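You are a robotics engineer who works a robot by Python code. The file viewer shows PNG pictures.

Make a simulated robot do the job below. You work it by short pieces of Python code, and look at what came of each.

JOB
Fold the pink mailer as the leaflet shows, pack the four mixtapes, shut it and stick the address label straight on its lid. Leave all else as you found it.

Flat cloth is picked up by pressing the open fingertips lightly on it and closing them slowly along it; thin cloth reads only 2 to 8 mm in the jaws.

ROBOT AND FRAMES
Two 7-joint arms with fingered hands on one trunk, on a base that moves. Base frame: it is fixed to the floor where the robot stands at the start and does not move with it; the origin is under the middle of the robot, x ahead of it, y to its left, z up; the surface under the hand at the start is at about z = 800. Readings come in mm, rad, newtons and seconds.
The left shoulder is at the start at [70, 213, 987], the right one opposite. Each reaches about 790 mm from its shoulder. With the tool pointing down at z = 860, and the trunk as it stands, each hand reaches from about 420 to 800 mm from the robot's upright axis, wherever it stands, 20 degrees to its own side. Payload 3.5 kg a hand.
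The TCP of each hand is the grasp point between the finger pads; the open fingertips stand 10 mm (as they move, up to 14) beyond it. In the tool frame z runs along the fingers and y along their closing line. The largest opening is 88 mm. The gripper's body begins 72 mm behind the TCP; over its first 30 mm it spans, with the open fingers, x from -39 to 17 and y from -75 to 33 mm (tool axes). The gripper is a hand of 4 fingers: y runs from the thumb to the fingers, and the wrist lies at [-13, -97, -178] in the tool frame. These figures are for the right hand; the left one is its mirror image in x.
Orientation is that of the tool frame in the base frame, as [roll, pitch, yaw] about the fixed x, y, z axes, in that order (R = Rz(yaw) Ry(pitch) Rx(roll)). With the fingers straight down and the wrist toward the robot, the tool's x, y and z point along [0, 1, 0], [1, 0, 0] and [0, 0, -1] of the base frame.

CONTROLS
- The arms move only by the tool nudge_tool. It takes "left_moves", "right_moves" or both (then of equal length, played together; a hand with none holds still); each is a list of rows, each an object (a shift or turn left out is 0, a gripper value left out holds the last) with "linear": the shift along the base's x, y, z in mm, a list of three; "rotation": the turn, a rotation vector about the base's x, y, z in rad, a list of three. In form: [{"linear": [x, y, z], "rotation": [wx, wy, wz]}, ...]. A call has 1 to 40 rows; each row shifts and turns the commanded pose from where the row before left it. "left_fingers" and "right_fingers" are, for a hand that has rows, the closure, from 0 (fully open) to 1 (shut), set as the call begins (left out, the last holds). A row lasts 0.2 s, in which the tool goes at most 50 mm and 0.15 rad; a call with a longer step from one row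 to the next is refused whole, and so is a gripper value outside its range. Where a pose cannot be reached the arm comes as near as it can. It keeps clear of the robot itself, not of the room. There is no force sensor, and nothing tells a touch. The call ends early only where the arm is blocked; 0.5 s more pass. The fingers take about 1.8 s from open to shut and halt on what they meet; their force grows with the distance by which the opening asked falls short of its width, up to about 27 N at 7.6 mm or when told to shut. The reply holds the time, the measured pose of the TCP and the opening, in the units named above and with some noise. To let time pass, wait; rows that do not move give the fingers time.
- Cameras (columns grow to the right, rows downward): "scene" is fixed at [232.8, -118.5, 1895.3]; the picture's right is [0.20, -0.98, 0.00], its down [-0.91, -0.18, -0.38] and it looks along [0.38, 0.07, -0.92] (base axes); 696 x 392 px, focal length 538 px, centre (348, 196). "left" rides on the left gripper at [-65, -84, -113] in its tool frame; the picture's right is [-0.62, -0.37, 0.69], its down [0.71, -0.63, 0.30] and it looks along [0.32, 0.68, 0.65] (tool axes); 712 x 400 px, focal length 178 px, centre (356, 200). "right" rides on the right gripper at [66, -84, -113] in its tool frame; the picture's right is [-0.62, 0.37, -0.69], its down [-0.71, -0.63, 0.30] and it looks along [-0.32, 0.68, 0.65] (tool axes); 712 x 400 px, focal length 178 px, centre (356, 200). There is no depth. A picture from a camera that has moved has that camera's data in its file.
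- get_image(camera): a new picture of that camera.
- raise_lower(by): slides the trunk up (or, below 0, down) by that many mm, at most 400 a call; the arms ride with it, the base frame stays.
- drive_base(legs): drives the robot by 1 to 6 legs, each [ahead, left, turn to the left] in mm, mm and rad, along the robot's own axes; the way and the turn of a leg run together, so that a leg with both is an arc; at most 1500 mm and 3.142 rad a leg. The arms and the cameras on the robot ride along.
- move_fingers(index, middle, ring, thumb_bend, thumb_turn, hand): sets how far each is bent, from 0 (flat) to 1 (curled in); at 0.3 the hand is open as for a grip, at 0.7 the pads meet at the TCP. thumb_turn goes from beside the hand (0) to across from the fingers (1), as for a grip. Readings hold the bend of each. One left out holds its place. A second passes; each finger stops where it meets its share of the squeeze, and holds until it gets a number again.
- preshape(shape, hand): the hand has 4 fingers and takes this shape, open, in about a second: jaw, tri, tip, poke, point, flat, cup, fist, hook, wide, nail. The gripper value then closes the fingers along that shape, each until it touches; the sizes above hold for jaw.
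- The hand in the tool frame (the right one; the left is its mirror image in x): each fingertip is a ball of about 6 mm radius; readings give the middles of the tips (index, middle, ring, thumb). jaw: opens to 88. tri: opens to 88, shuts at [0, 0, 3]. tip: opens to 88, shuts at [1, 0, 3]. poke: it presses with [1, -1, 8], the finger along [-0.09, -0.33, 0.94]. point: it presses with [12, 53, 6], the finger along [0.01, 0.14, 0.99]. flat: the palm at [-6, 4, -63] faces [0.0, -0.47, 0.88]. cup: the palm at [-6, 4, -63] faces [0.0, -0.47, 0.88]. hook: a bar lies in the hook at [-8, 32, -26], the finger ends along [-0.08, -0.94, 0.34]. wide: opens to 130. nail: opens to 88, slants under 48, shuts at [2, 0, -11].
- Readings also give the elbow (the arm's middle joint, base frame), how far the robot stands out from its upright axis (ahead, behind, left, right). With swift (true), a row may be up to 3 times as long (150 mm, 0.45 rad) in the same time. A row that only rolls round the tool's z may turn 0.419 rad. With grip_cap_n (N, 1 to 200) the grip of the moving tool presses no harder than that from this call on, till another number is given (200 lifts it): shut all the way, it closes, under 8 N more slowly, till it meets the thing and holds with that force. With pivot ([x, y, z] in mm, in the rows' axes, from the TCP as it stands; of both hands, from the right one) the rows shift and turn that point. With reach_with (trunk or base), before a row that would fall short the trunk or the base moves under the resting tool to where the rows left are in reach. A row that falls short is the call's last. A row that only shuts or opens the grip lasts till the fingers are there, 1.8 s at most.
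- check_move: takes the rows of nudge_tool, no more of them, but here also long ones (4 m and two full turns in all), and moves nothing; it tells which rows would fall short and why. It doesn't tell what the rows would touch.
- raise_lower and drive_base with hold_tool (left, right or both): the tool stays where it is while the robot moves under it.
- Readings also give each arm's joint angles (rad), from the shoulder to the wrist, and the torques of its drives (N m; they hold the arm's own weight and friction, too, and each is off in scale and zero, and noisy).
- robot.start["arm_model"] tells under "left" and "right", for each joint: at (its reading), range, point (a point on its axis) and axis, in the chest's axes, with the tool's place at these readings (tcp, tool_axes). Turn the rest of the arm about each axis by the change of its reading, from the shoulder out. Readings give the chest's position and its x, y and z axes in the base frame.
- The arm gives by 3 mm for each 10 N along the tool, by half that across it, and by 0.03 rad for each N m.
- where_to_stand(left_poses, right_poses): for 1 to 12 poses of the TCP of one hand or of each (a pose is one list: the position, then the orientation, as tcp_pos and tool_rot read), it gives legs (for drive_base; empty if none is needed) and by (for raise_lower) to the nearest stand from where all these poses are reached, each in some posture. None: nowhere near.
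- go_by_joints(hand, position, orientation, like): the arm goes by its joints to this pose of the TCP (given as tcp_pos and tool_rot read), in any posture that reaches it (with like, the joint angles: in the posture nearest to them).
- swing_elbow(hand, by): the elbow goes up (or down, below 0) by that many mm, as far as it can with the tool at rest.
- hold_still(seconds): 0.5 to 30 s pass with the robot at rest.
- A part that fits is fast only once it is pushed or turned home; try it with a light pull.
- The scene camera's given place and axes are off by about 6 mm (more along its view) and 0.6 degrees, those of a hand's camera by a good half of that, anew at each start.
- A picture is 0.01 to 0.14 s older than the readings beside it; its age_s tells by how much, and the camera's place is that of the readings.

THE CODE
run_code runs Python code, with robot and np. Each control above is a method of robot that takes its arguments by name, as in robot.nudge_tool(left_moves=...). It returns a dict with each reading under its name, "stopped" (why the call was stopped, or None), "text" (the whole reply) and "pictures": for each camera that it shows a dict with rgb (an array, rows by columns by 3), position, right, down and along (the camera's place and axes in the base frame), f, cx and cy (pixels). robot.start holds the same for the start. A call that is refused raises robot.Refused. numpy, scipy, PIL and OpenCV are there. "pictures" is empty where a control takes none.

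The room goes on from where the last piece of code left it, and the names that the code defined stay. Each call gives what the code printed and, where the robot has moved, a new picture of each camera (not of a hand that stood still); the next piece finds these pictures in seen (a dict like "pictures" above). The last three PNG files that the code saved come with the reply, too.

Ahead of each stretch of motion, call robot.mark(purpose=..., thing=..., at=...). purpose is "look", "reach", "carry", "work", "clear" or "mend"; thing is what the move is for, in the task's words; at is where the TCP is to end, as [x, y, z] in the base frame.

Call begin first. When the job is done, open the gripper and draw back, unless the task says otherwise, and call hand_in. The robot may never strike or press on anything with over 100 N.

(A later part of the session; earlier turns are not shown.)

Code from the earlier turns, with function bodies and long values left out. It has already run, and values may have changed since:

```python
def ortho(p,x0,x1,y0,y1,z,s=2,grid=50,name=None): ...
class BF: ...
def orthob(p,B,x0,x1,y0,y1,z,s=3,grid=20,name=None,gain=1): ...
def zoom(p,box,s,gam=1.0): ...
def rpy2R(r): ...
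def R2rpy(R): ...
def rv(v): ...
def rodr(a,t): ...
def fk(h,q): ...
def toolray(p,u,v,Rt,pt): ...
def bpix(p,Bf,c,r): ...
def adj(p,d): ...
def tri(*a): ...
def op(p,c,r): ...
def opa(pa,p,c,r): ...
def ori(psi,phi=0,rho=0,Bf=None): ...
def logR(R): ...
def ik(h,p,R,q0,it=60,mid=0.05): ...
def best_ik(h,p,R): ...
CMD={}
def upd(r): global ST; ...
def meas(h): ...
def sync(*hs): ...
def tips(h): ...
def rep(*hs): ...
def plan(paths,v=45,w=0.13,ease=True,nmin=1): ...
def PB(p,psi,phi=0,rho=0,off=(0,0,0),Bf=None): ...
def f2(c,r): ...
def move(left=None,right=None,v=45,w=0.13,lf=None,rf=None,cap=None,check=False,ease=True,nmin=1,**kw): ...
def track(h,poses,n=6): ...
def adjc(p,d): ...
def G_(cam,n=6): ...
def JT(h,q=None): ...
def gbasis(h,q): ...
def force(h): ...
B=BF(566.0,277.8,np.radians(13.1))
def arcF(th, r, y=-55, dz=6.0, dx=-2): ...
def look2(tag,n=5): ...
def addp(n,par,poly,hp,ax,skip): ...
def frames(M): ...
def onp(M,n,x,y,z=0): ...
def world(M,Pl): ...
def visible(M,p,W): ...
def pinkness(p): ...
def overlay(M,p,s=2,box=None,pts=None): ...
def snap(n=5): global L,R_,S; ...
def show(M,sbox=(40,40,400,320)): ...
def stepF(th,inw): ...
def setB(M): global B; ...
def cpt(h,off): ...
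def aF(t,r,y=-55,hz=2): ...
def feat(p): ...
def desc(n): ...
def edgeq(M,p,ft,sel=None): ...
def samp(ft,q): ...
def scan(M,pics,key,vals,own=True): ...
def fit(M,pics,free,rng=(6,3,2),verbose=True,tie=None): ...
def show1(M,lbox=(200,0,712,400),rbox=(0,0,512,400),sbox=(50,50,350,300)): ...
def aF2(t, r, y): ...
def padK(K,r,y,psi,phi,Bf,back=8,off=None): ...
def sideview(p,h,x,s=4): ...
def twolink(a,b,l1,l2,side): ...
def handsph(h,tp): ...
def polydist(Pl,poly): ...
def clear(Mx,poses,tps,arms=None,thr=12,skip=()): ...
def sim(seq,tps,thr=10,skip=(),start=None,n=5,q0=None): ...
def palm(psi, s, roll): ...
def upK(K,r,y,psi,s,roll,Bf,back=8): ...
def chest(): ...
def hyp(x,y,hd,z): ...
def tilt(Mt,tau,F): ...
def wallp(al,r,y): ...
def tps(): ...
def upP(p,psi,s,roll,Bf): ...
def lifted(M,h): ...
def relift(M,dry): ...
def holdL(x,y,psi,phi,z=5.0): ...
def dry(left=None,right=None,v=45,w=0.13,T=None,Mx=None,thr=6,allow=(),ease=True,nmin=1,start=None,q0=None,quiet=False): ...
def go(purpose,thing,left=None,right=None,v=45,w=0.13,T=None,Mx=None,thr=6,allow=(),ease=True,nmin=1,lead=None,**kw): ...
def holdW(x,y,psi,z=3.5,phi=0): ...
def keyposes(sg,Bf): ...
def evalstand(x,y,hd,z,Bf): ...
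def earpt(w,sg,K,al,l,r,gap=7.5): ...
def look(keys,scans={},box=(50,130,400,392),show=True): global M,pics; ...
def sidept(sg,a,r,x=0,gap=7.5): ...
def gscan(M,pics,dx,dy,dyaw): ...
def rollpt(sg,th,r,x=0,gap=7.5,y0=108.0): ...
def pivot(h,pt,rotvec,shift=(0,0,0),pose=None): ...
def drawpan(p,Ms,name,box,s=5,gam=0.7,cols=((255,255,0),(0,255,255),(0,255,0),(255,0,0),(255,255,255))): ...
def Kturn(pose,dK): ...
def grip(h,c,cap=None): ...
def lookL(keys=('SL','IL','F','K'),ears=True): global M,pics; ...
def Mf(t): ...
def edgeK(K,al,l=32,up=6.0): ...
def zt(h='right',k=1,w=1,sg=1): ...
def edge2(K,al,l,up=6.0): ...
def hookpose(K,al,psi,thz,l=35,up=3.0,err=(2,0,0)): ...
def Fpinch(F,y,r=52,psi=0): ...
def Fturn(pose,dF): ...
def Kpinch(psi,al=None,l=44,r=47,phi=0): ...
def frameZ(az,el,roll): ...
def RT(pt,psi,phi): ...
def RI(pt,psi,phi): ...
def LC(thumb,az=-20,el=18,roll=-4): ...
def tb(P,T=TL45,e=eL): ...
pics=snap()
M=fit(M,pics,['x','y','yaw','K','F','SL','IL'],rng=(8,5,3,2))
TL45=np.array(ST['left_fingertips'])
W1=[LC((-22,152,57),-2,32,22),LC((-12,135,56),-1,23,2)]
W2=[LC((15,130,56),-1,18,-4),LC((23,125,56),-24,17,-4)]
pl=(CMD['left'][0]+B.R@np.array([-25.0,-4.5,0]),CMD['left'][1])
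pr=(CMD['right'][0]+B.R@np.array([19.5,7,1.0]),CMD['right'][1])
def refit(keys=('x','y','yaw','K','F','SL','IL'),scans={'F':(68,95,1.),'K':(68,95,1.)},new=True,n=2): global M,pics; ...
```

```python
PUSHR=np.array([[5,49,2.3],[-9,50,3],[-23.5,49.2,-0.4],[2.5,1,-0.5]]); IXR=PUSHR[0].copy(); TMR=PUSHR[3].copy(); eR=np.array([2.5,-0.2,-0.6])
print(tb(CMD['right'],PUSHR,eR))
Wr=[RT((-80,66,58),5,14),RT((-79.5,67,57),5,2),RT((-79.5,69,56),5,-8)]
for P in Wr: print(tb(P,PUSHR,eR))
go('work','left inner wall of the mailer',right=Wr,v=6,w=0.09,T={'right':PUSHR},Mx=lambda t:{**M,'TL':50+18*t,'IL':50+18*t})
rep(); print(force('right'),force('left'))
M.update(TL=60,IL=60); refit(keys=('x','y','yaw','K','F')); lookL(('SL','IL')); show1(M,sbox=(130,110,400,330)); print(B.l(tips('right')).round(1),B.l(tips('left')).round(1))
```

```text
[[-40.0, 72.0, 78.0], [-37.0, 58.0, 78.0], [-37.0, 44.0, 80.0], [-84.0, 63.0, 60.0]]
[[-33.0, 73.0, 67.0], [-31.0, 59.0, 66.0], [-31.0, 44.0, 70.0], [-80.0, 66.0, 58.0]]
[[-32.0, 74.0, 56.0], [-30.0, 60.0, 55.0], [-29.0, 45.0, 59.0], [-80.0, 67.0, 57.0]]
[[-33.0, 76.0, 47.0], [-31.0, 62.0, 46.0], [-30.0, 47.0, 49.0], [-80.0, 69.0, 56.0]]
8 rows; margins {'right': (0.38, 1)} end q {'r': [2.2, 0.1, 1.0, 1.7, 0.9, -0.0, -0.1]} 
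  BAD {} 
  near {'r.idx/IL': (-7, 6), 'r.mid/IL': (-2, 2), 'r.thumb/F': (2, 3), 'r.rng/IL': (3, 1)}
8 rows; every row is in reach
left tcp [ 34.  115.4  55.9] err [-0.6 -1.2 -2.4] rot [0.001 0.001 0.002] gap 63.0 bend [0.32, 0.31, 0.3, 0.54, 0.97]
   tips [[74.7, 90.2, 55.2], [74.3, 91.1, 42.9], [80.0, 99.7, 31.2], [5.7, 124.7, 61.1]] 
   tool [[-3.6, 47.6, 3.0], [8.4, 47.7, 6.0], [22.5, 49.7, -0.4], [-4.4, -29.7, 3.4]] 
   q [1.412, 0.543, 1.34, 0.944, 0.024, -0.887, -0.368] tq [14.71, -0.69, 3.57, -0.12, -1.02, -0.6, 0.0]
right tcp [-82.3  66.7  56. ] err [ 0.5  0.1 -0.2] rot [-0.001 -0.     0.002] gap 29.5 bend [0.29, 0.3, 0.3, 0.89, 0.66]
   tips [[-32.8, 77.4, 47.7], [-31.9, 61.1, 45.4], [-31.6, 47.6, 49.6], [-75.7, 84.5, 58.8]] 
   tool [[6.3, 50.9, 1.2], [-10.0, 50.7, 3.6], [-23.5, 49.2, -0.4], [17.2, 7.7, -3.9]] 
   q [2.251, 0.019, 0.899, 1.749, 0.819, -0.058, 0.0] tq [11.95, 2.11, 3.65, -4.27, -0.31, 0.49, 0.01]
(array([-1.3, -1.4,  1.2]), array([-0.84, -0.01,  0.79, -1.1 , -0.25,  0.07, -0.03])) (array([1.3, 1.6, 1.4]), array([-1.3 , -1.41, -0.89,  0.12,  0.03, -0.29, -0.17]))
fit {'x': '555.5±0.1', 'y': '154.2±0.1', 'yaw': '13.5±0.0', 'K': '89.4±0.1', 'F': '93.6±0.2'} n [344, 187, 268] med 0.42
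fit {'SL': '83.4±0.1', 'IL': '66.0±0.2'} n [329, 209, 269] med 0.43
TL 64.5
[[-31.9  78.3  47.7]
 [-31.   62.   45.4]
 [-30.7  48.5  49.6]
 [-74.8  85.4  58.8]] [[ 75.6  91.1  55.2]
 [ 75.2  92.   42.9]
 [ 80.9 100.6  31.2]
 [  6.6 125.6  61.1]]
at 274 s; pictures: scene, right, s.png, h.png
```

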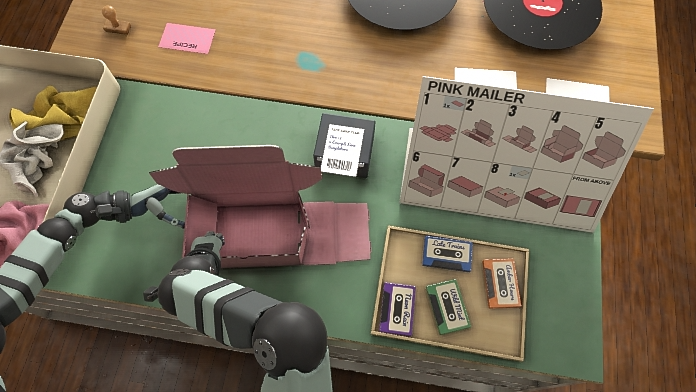

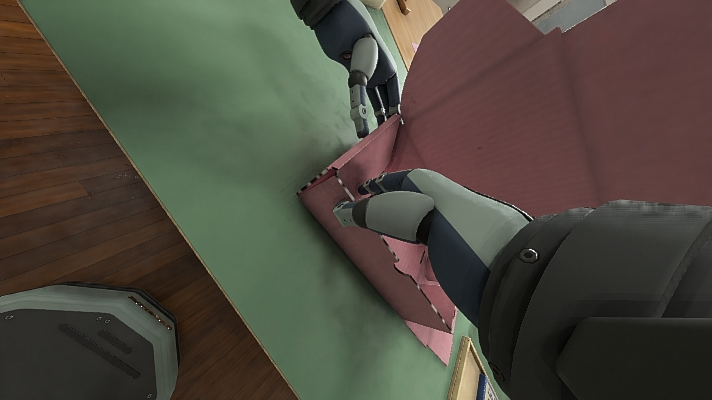

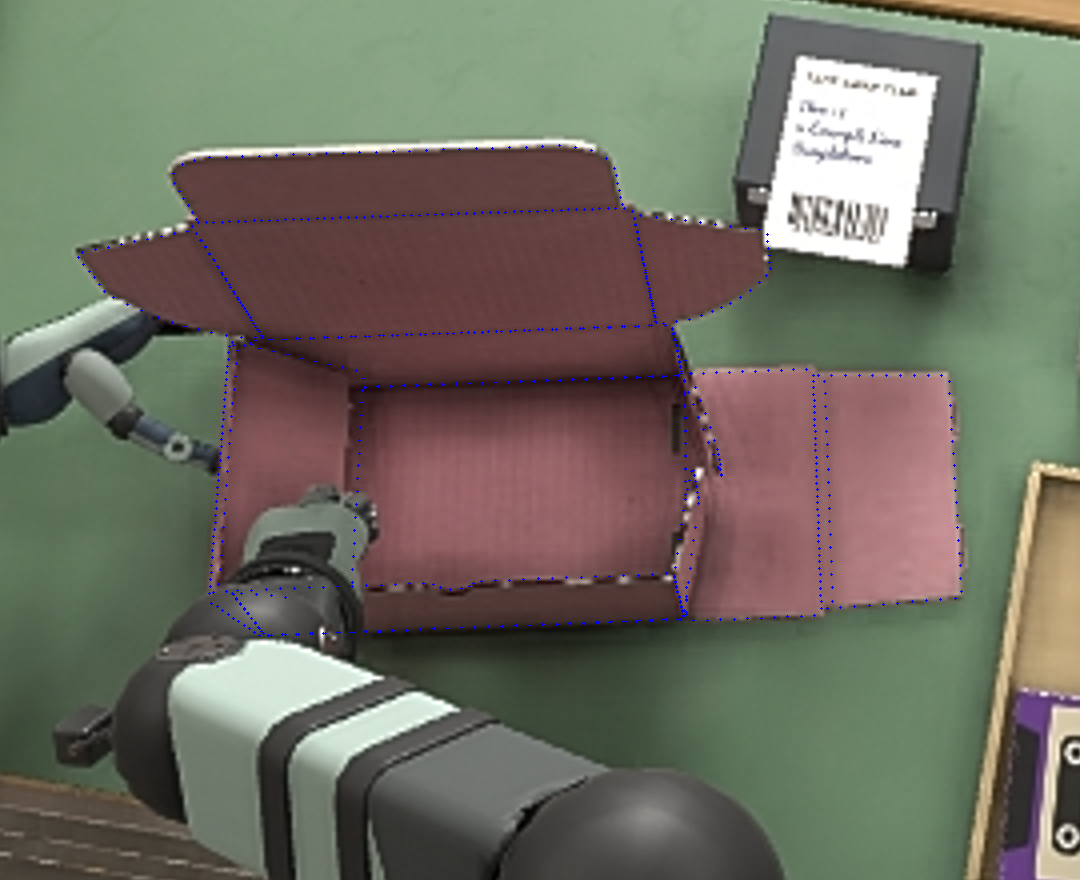

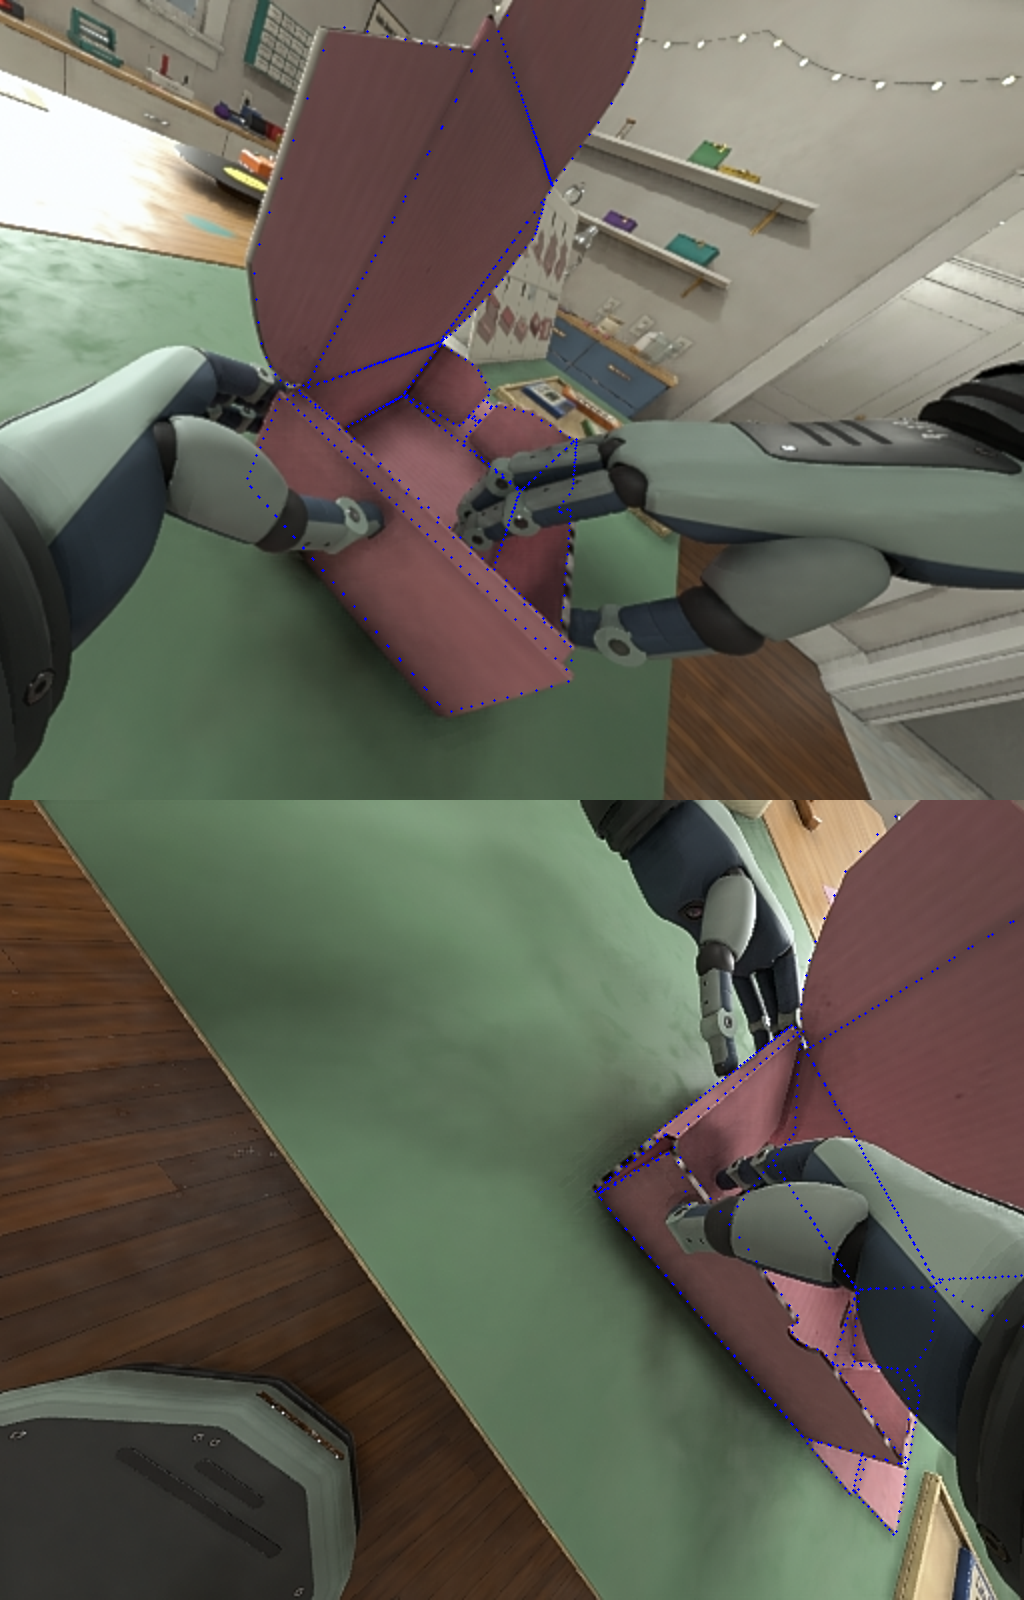

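```python
def RI2(pt,psi,phi,rho): return PB(np.array(pt,float)-eR,psi,phi,rho,off=IXR)
eR=np.array([1.0,0,-0.3]); print(tb(CMD['right'],PUSHR,eR))
Wr=[RI2((-33,84,41),7,-8,11),RI2((-33,91,37),9,-10,20)]
for P in Wr: print(tb(P,PUSHR,eR))
p,R=CMD['left']; Wl=[(p+B.R@np.array([0,-3,0]),R),(p+B.R@np.array([0,-6,0]),R)]
go('work','left inner wall of the mailer',left=Wl,right=Wr,v=4,w=0.08,T={'right':PUSHR},Mx=lambda t:{**M,'SL':84+4*t,'TL':66+14*t,'IL':66+14*t})
rep(); print(force('right'),force('left'))
M.update(TL=74,IL=74,SL=88); refit(keys=('x','y','yaw','K','F')); lookL(('SL','IL')); show1(M,sbox=(130,110,400,330)); print(B.l(tips('right')).round(1),B.l(tips('left')).round(1))
```

```text
[[-33.0, 77.0, 47.0], [-31.0, 63.0, 46.0], [-30.0, 48.0, 49.0], [-80.0, 70.0, 56.0]]
[[-33.0, 84.0, 41.0], [-31.0, 71.0, 38.0], [-30.0, 56.0, 38.0], [-80.0, 75.0, 50.0]]
[[-33.0, 91.0, 37.0], [-31.0, 78.0, 31.0], [-30.0, 63.0, 30.0], [-79.0, 80.0, 47.0]]
5 rows; margins {'left': (0.91, 5), 'right': (0.47, 1)} end q {'l': [1.4, 0.5, 1.3, 0.9, -0.0, -0.9, -0.3], 'r': [2.1, 0.3, 1.0, 1.8, 0.6, 0.0, -0.1]} 
  BAD {} 
  near {'r.idx/IL': (-7, 1), 'l.idx/K': (-1, 1), 'l.mid/K': (-1, 1), 'l.thumb/SL': (-1, 4), 'r.mid/IL': (0, 1)}
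5 rows; every row is in reach
left tcp [ 36.4 112.7  55.8] err [ 0.9  1.2 -2.5] rot [0.001 0.001 0.   ] gap 62.6 bend [0.32, 0.31, 0.3, 0.54, 0.97]
   tips [[77.0, 87.5, 55.1], [76.7, 88.3, 42.3], [82.4, 97.0, 31.1], [8.2, 122.1, 61.0]] 
   tool [[-3.6, 47.6, 3.0], [8.8, 47.8, 6.2], [22.5, 49.7, -0.4], [-4.4, -29.7, 3.4]] 
   q [1.412, 0.531, 1.34, 0.934, 0.024, -0.887, -0.367] tq [13.68, -3.11, 3.51, 0.53, -1.0, -0.61, -0.02]
right tcp [-78.3  77.5  45.8] err [ 2.5 -0.6 -0.5] rot [-0.005  0.003 -0.002] gap 27.8 bend [0.33, 0.3, 0.3, 0.89, 0.67]
   tips [[-33.8, 88.1, 35.9], [-28.9, 76.9, 30.1], [-28.3, 62.7, 29.6], [-71.8, 93.8, 54.0]] 
   tool [[2.9, 46.6, 2.8], [-10.0, 50.7, 3.6], [-23.5, 49.2, -0.4], [17.5, 7.3, -4.0]] 
   q [2.131, 0.262, 0.906, 1.789, 0.564, -0.019, -0.068] tq [13.19, 0.77, 5.4, -3.53, -1.12, 0.48, -0.02]
(array([-1.3, -1.8, -0.4]), array([-0.27,  0.44,  1.4 , -0.94, -0.46,  0.17, -0.11])) (array([1.1, 5.7, 2.9]), array([-2.41, -3.8 , -0.92,  0.78,  0.05, -0.3 , -0.19]))
fit {'x': '552.2±0.1', 'y': '156.0±0.1', 'yaw': '10.0±0.0', 'K': '90.4±0.0', 'F': '93.3±0.2'} n [258, 167, 201] med 0.38
fit {'SL': '87.9±0.1', 'IL': '80.8±0.4'} n [262, 172, 208] med 0.30
TL 80.0
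[[-36.1  83.6  35.9]
 [-30.5  72.7  30.1]
 [-29.1  58.6  29.6]
 [-74.4  87.   54. ]] [[ 74.6  89.7  55.1]
 [ 74.2  90.5  42.3]
 [ 79.4  99.5  31.1]
 [  3.7 120.1  61. ]]
at 275 s; pictures: scene, right, left, s.png, h.png
```

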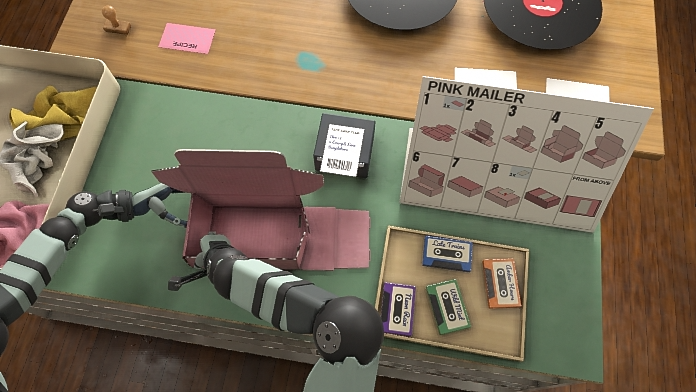

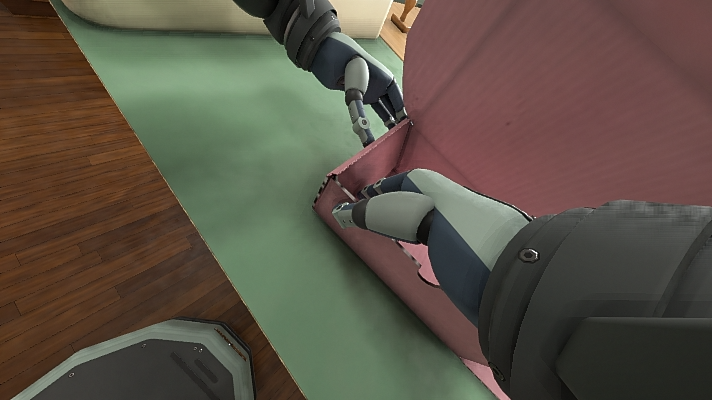

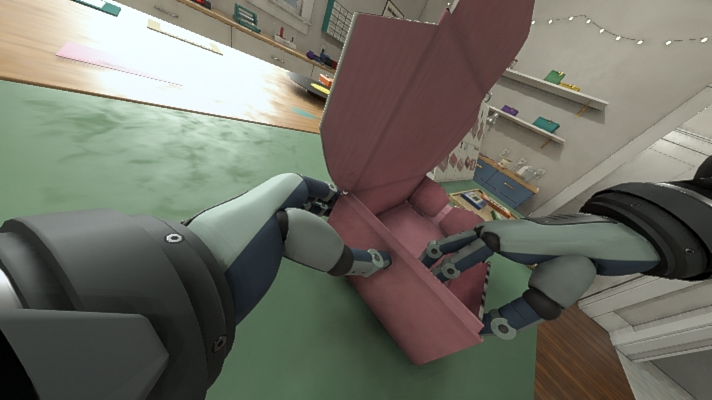

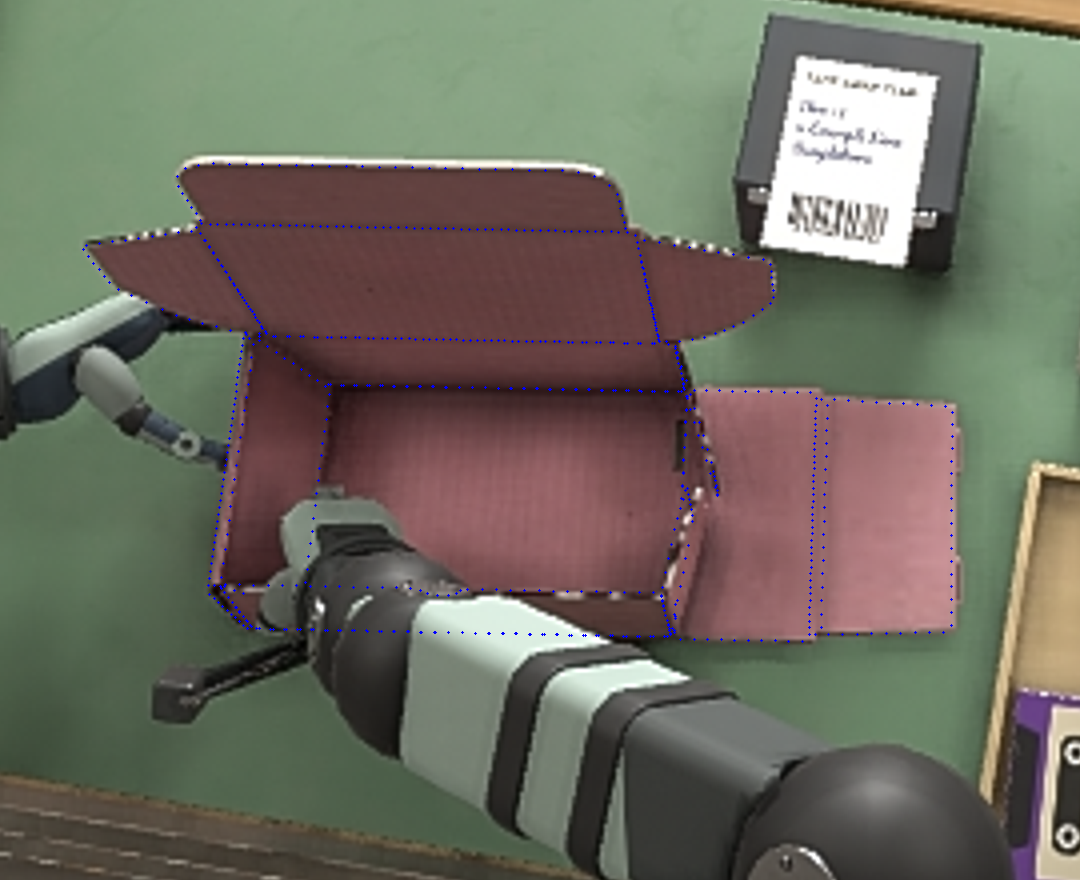

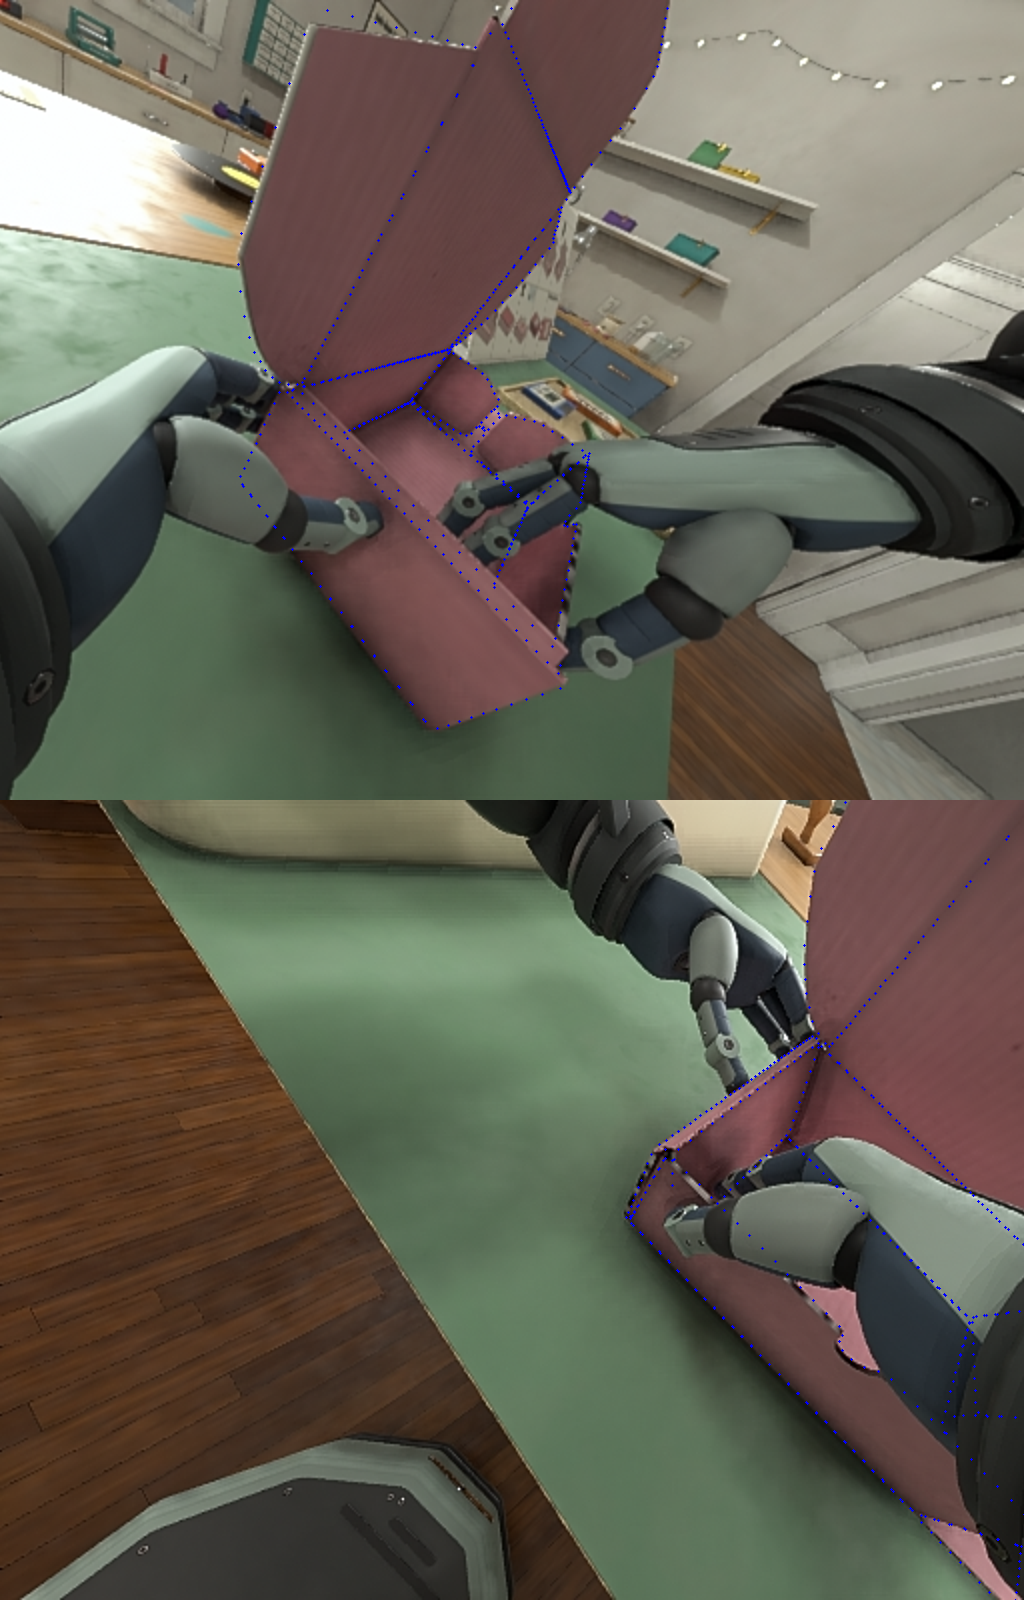

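```python
eR=np.array([2.0,-0.5,-0.4]); print(tb(CMD['right'],PUSHR,eR))
Wr=[RI2((-31,94,34),11,-10,23),RI2((-30,101,31),11,-10,25)]
for P in Wr: print(tb(P,PUSHR,eR))
r=go('work','left inner wall of the mailer',right=Wr,v=3.5,w=0.08,T={'right':PUSHR},Mx=lambda t:{**M,'SL':88+2*t,'TL':80+10*t,'IL':80+10*t})
print(r['text'][:200]); rep(); print(force('right'),force('left'))
M.update(TL=84,IL=84,SL=89); refit(keys=('x','y','yaw','K','F')); lookL(('SL','IL')); show1(M,sbox=(130,110,400,330)); print(B.l(tips('right')).round(1),B.l(tips('left')).round(1))
```

```text
[[-35.0, 86.0, 37.0], [-32.0, 73.0, 31.0], [-30.0, 59.0, 30.0], [-80.0, 73.0, 47.0]]
[[-31.0, 94.0, 34.0], [-29.0, 82.0, 28.0], [-27.0, 67.0, 25.0], [-76.0, 82.0, 44.0]]
[[-30.0, 101.0, 31.0], [-28.0, 89.0, 24.0], [-26.0, 74.0, 22.0], [-75.0, 89.0, 41.0]]
6 rows; margins {'right': (0.68, 1)} end q {'r': [2.0, 0.3, 1.0, 1.8, 0.6, 0.0, -0.1]} 
  BAD {} 
  near {'r.idx/IL': (-6, 5), 'r.idx/eFL': (-3, 6), 'r.thumb/F': (2, 5), 'r.idx/SL': (2, 6), 'l.thumb/r.idx': (25, 6)}
6 rows; every row is in reach
t: 276.7
left_tcp_pos: [567.3, 273.4, 856.6]
left_tool_rot: [-2.915, 1.266, 1.548]
left_finger_gap: 63.0
left_shape: fingers
left_bend: [0.31, 0.31, 0.3, 0.54, 0.97]
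left_fingertips: [[-3.6, 47.6, 3.0
left tcp [ 35.3 113.   56.6] err [ 3.7  1.9 -1.7] rot [ 0.     0.001 -0.001] gap 63.0 bend [0.31, 0.31, 0.3, 0.54, 0.97]
   tips [[77.4, 90.3, 55.9], [77.4, 91.4, 43.9], [82.2, 100.1, 31.9], [5.5, 120.5, 61.0]] 
   tool [[-3.6, 47.6, 3.0], [8.2, 48.0, 5.5], [22.5, 49.7, -0.4], [-3.7, -30.5, 4.2]] 
   q [1.414, 0.527, 1.34, 0.927, 0.024, -0.894, -0.365] tq [13.64, -3.88, 3.29, 1.43, -0.88, -0.9, -0.03]
right tcp [-77.   84.9  39. ] err [ 1.3 -2.  -0.9] rot [-0.005  0.003  0.004] gap 33.5 bend [0.27, 0.3, 0.3, 0.82, 0.68]
   tips [[-26.9, 95.3, 29.4], [-27.9, 86.9, 22.7], [-26.9, 72.9, 21.0], [-72.4, 99.8, 47.2]] 
   tool [[0.3, 52.0, 0.6], [-10.0, 50.7, 3.6], [-23.5, 49.2, -0.4], [16.4, 5.8, -2.8]] 
   q [2.063, 0.281, 0.937, 1.773, 0.527, 0.023, -0.047] tq [14.48, -0.07, 6.24, -4.46, -1.29, 0.83, 0.07]
(array([-3.2, -2.7, -0.8]), array([ 0.7 , -0.32,  1.96, -2.13, -0.51,  0.53, -0.03])) (array([2.3, 6.8, 3. ]), array([-2.49, -4.56, -1.12,  1.69,  0.16, -0.59, -0.2 ]))
fit {'x': '548.7±0.1', 'y': '158.4±0.1', 'yaw': '7.8±0.1', 'K': '90.1±0.0', 'F': '89.5±0.4'} n [198, 159, 191] med 0.41
fit {'SL': '89.0±0.1', 'IL': '87.3±0.3'} n [201, 146, 206] med 0.30
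TL 87.0
[[-27.4  91.4  29.4]
 [-28.   82.9  22.7]
 [-26.6  68.9  21. ]
 [-73.   94.1  47.2]] [[ 77.   90.3  55.9]
 [ 77.   91.4  43.9]
 [ 81.5 100.2  31.9]
 [  4.1 117.8  61. ]]
at 277 s; pictures: scene, right, s.png, h.png
```

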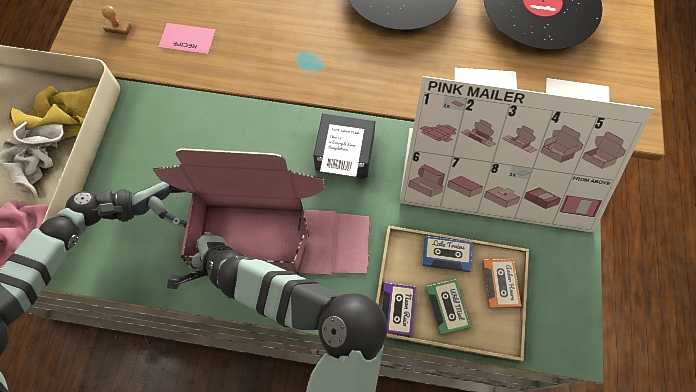

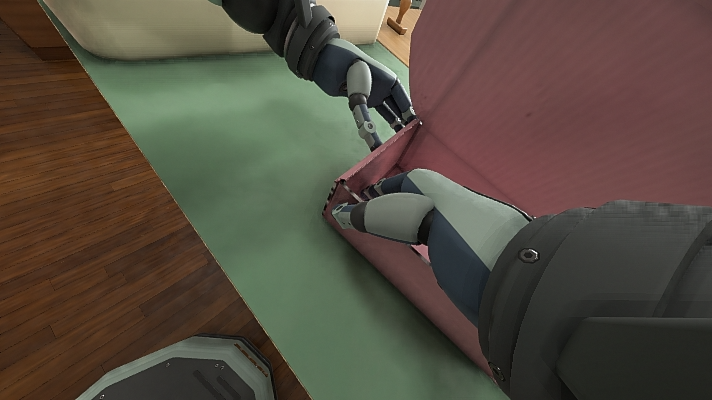

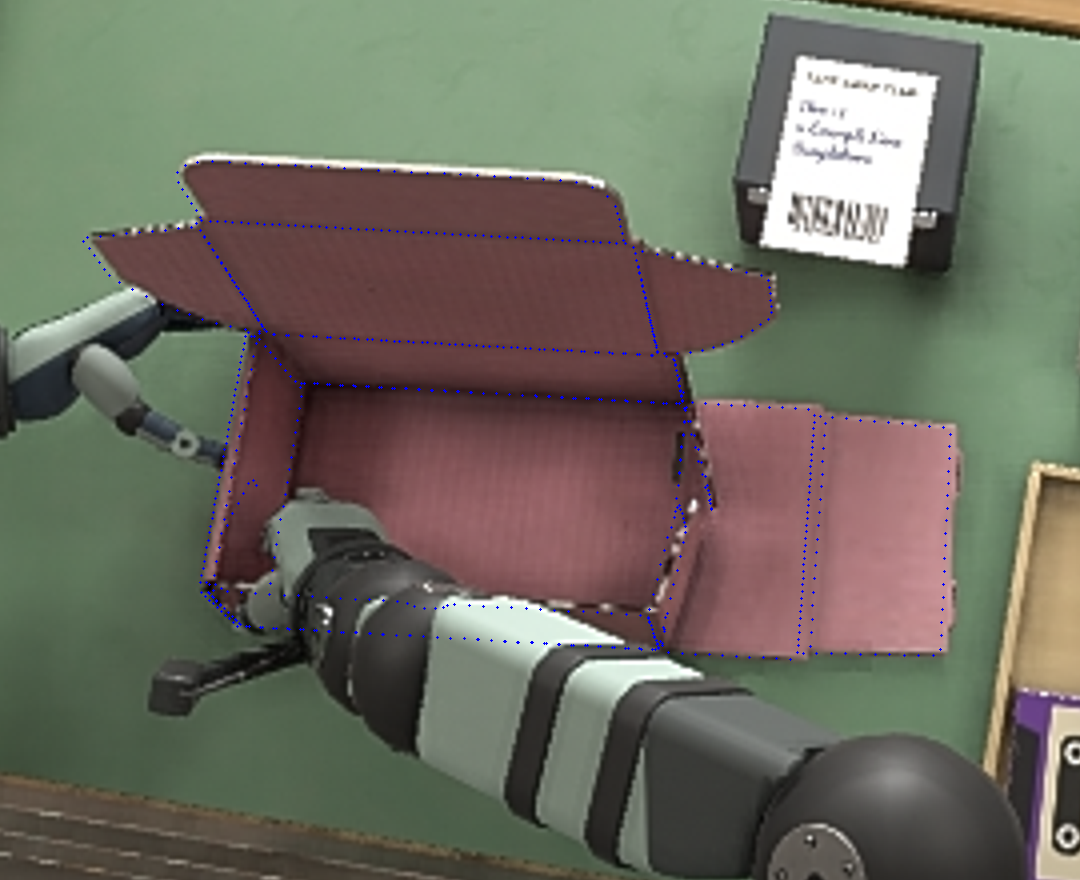

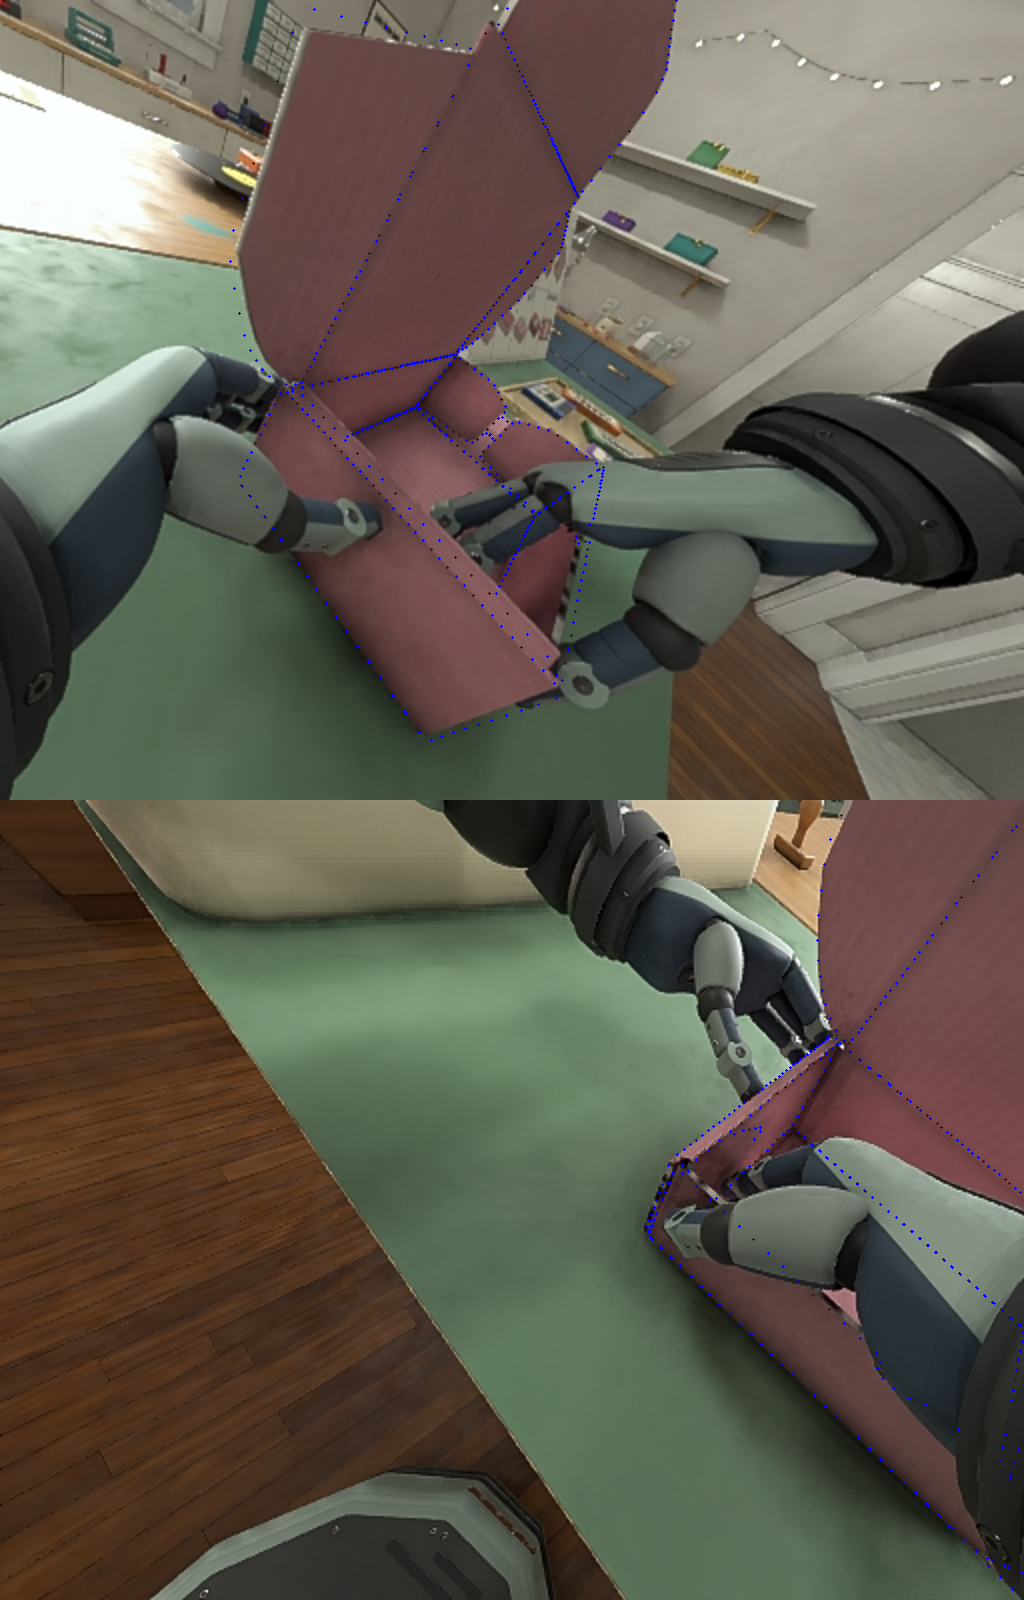

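```python
p,R=CMD['right']; pl,Rl=CMD['left']
r=go('work','left inner wall of the mailer',left=[(pl+B.R@np.array([0,-2,0]),Rl)],right=[(p+B.R@np.array([0.5,8,-4]),R)],v=3,T={'right':PUSHR},Mx={**M,'SL':90,'TL':90,'IL':90})
print(r['text']); rep(); print(force('right'),force('left'))
M.update(TL=88,IL=88,SL=89.5); refit(keys=('x','y','yaw','K','F')); lookL(('SL','IL')); show1(M,sbox=(130,110,400,330)); print(B.l(tips('right')).round(1),B.l(tips('left')).round(1))
```

```text
4 rows; margins {'left': (0.91, 1), 'right': (0.67, 4)} end q {'l': [1.4, 0.5, 1.3, 0.9, -0.0, -0.9, -0.3], 'r': [2.0, 0.3, 1.0, 1.7, 0.6, 0.0, -0.1]} 
  BAD {} 
  near {'r.idx/IL': (-7, 4), 'r.idx/eFL': (-7, 4), 'l.thumb/SL': (-6, 4), 'l.idx/K': (-3, 1), 'l.mid/K': (-3, 1), 'r.thumb/F': (-1, 3), 'r.idx/SL': (-1, 4), 'l.rng/K': (1, 1), 'l.thumb/TL': (3, 2), 'l.thumb/IL': (3, 3), 'r.mid/IL': (3, 4), 'l.thumb/r.idx': (17, 4)}
4 rows; every row is in reach
t: 278.0
left_tcp_pos: [567.8, 273.8, 857.1]
left_tool_rot: [-2.907, 1.265, 1.553]
left_finger_gap: 64.2
left_shape: fingers
left_bend: [0.31, 0.31, 0.3, 0.46, 0.98]
left_fingertips: [[-3.6, 47.6, 3.0], [8.2, 47.6, 6.2], [22.5, 49.7, -0.4], [-1.8, -30.8, 3.7]]
left_joint angles: [1.414, 0.525, 1.339, 0.92, 0.024, -0.897, -0.365]
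left_joint torques: [13.48, -9.43, 3.42, 2.58, -0.99, -1.41, -0.02]
left_elbow: [232.2, 491.4, 1002.6]
right_tcp_pos: [462.2, 230.7, 836.1]
right_tool_rot: [-2.952, -0.426, 1.844]
right_finger_gap: 37.1
right_shape: fingers
right_bend: [0.25, 0.3, 0.3, 0.89, 0.67]
right_fingertips: [[4.4, 55.8, -0.5], [-10.0, 50.7, 3.6], [-23.5, 49.2, -0.4], [17.0, 4.9, -3.9]]
right_joint angles: [2.054, 0.264, 0.941, 1.765, 0.532, 0.044, -0.024]
right_joint torques: [12.91, -1.71, 7.72, -3.2, -2.87, 0.76, -0.04]
right_elbow: [343.0, -97.0, 1170.4]
left joints allow a turn about the tool's z of: [0.524, -1.222]
right joints allow a turn about the tool's z of: [1.222, -2.269]
trunk travel left (down, up): [-612.0, 228.0]
robot x, y, heading: [-33.7, 105.9, 0.184]
stands out: [689.0, 265.0, 404.0, 334.0]
chest position: [-29.5, 104.4, 1048.5]
chest axes: [[0.9834, 0.1817, -0.0033], [-0.1817, 0.9834, -0.0003], [0.0032, 0.0009, 1.0]]
left tcp [ 34.7 111.7  57.1] err [ 4.1  4.4 -1.2] rot [ 0.002  0.003 -0.003] gap 64.2 bend [0.31, 0.31, 0.3, 0.46, 0.98]
   tips [[77.5, 90.5, 56.3], [76.9, 91.2, 44.1], [81.9, 100.5, 32.3], [4.7, 119.3, 59.9]] 
   tool [[-3.6, 47.6, 3.0], [8.2, 47.6, 6.2], [22.5, 49.7, -0.4], [-1.8, -30.8, 3.7]] 
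   q [1.414, 0.525, 1.339, 0.92, 0.024, -0.897, -0.365] tq [13.48, -9.43, 3.42, 2.58, -0.99, -1.41, -0.02]
right tcp [-75.8  83.4  36.1] err [ 2.1 -5.6  0.2] rot [-0.003 -0.003 -0.014] gap 37.1 bend [0.25, 0.3, 0.3, 0.89, 0.67]
   tips [[-22.5, 99.0, 28.8], [-26.6, 86.5, 20.0], [-25.4, 72.5, 18.3], [-72.3, 98.3, 45.8]] 
   tool [[4.4, 55.8, -0.5], [-10.0, 50.7, 3.6], [-23.5, 49.2, -0.4], [17.0, 4.9, -3.9]] 
   q [2.054, 0.264, 0.941, 1.765, 0.532, 0.044, -0.024] tq [12.91, -1.71, 7.72, -3.2, -2.87, 0.76, -0.04]
(array([ -3.3, -10.6,   2.8]), array([-0.94, -2.06,  3.45, -0.87, -2.09,  0.44, -0.14])) (array([ 2.4, 15. ,  3.5]), array([ -2.67, -10.11,  -0.97,   2.86,   0.05,  -1.1 ,  -0.19]))
fit {'x': '549.7±0.1', 'y': '159.7±0.1', 'yaw': '7.4±0.0', 'K': '90.2±0.1', 'F': '88.2±0.2'} n [232, 163, 192] med 0.46
fit {'SL': '89.6±0.1', 'IL': '90.0±0.3'} n [239, 155, 202] med 0.45
TL 89.5
[[-24.5  97.7  28.8]
 [-28.5  85.1  20. ]
 [-27.2  71.1  18.3]
 [-74.2  96.6  45.8]] [[ 75.6  90.   56.3]
 [ 74.9  90.7  44.1]
 [ 79.9 100.   32.3]
 [  2.5 118.2  59.9]]
at 278 s; pictures: scene, right, s.png, h.png
```

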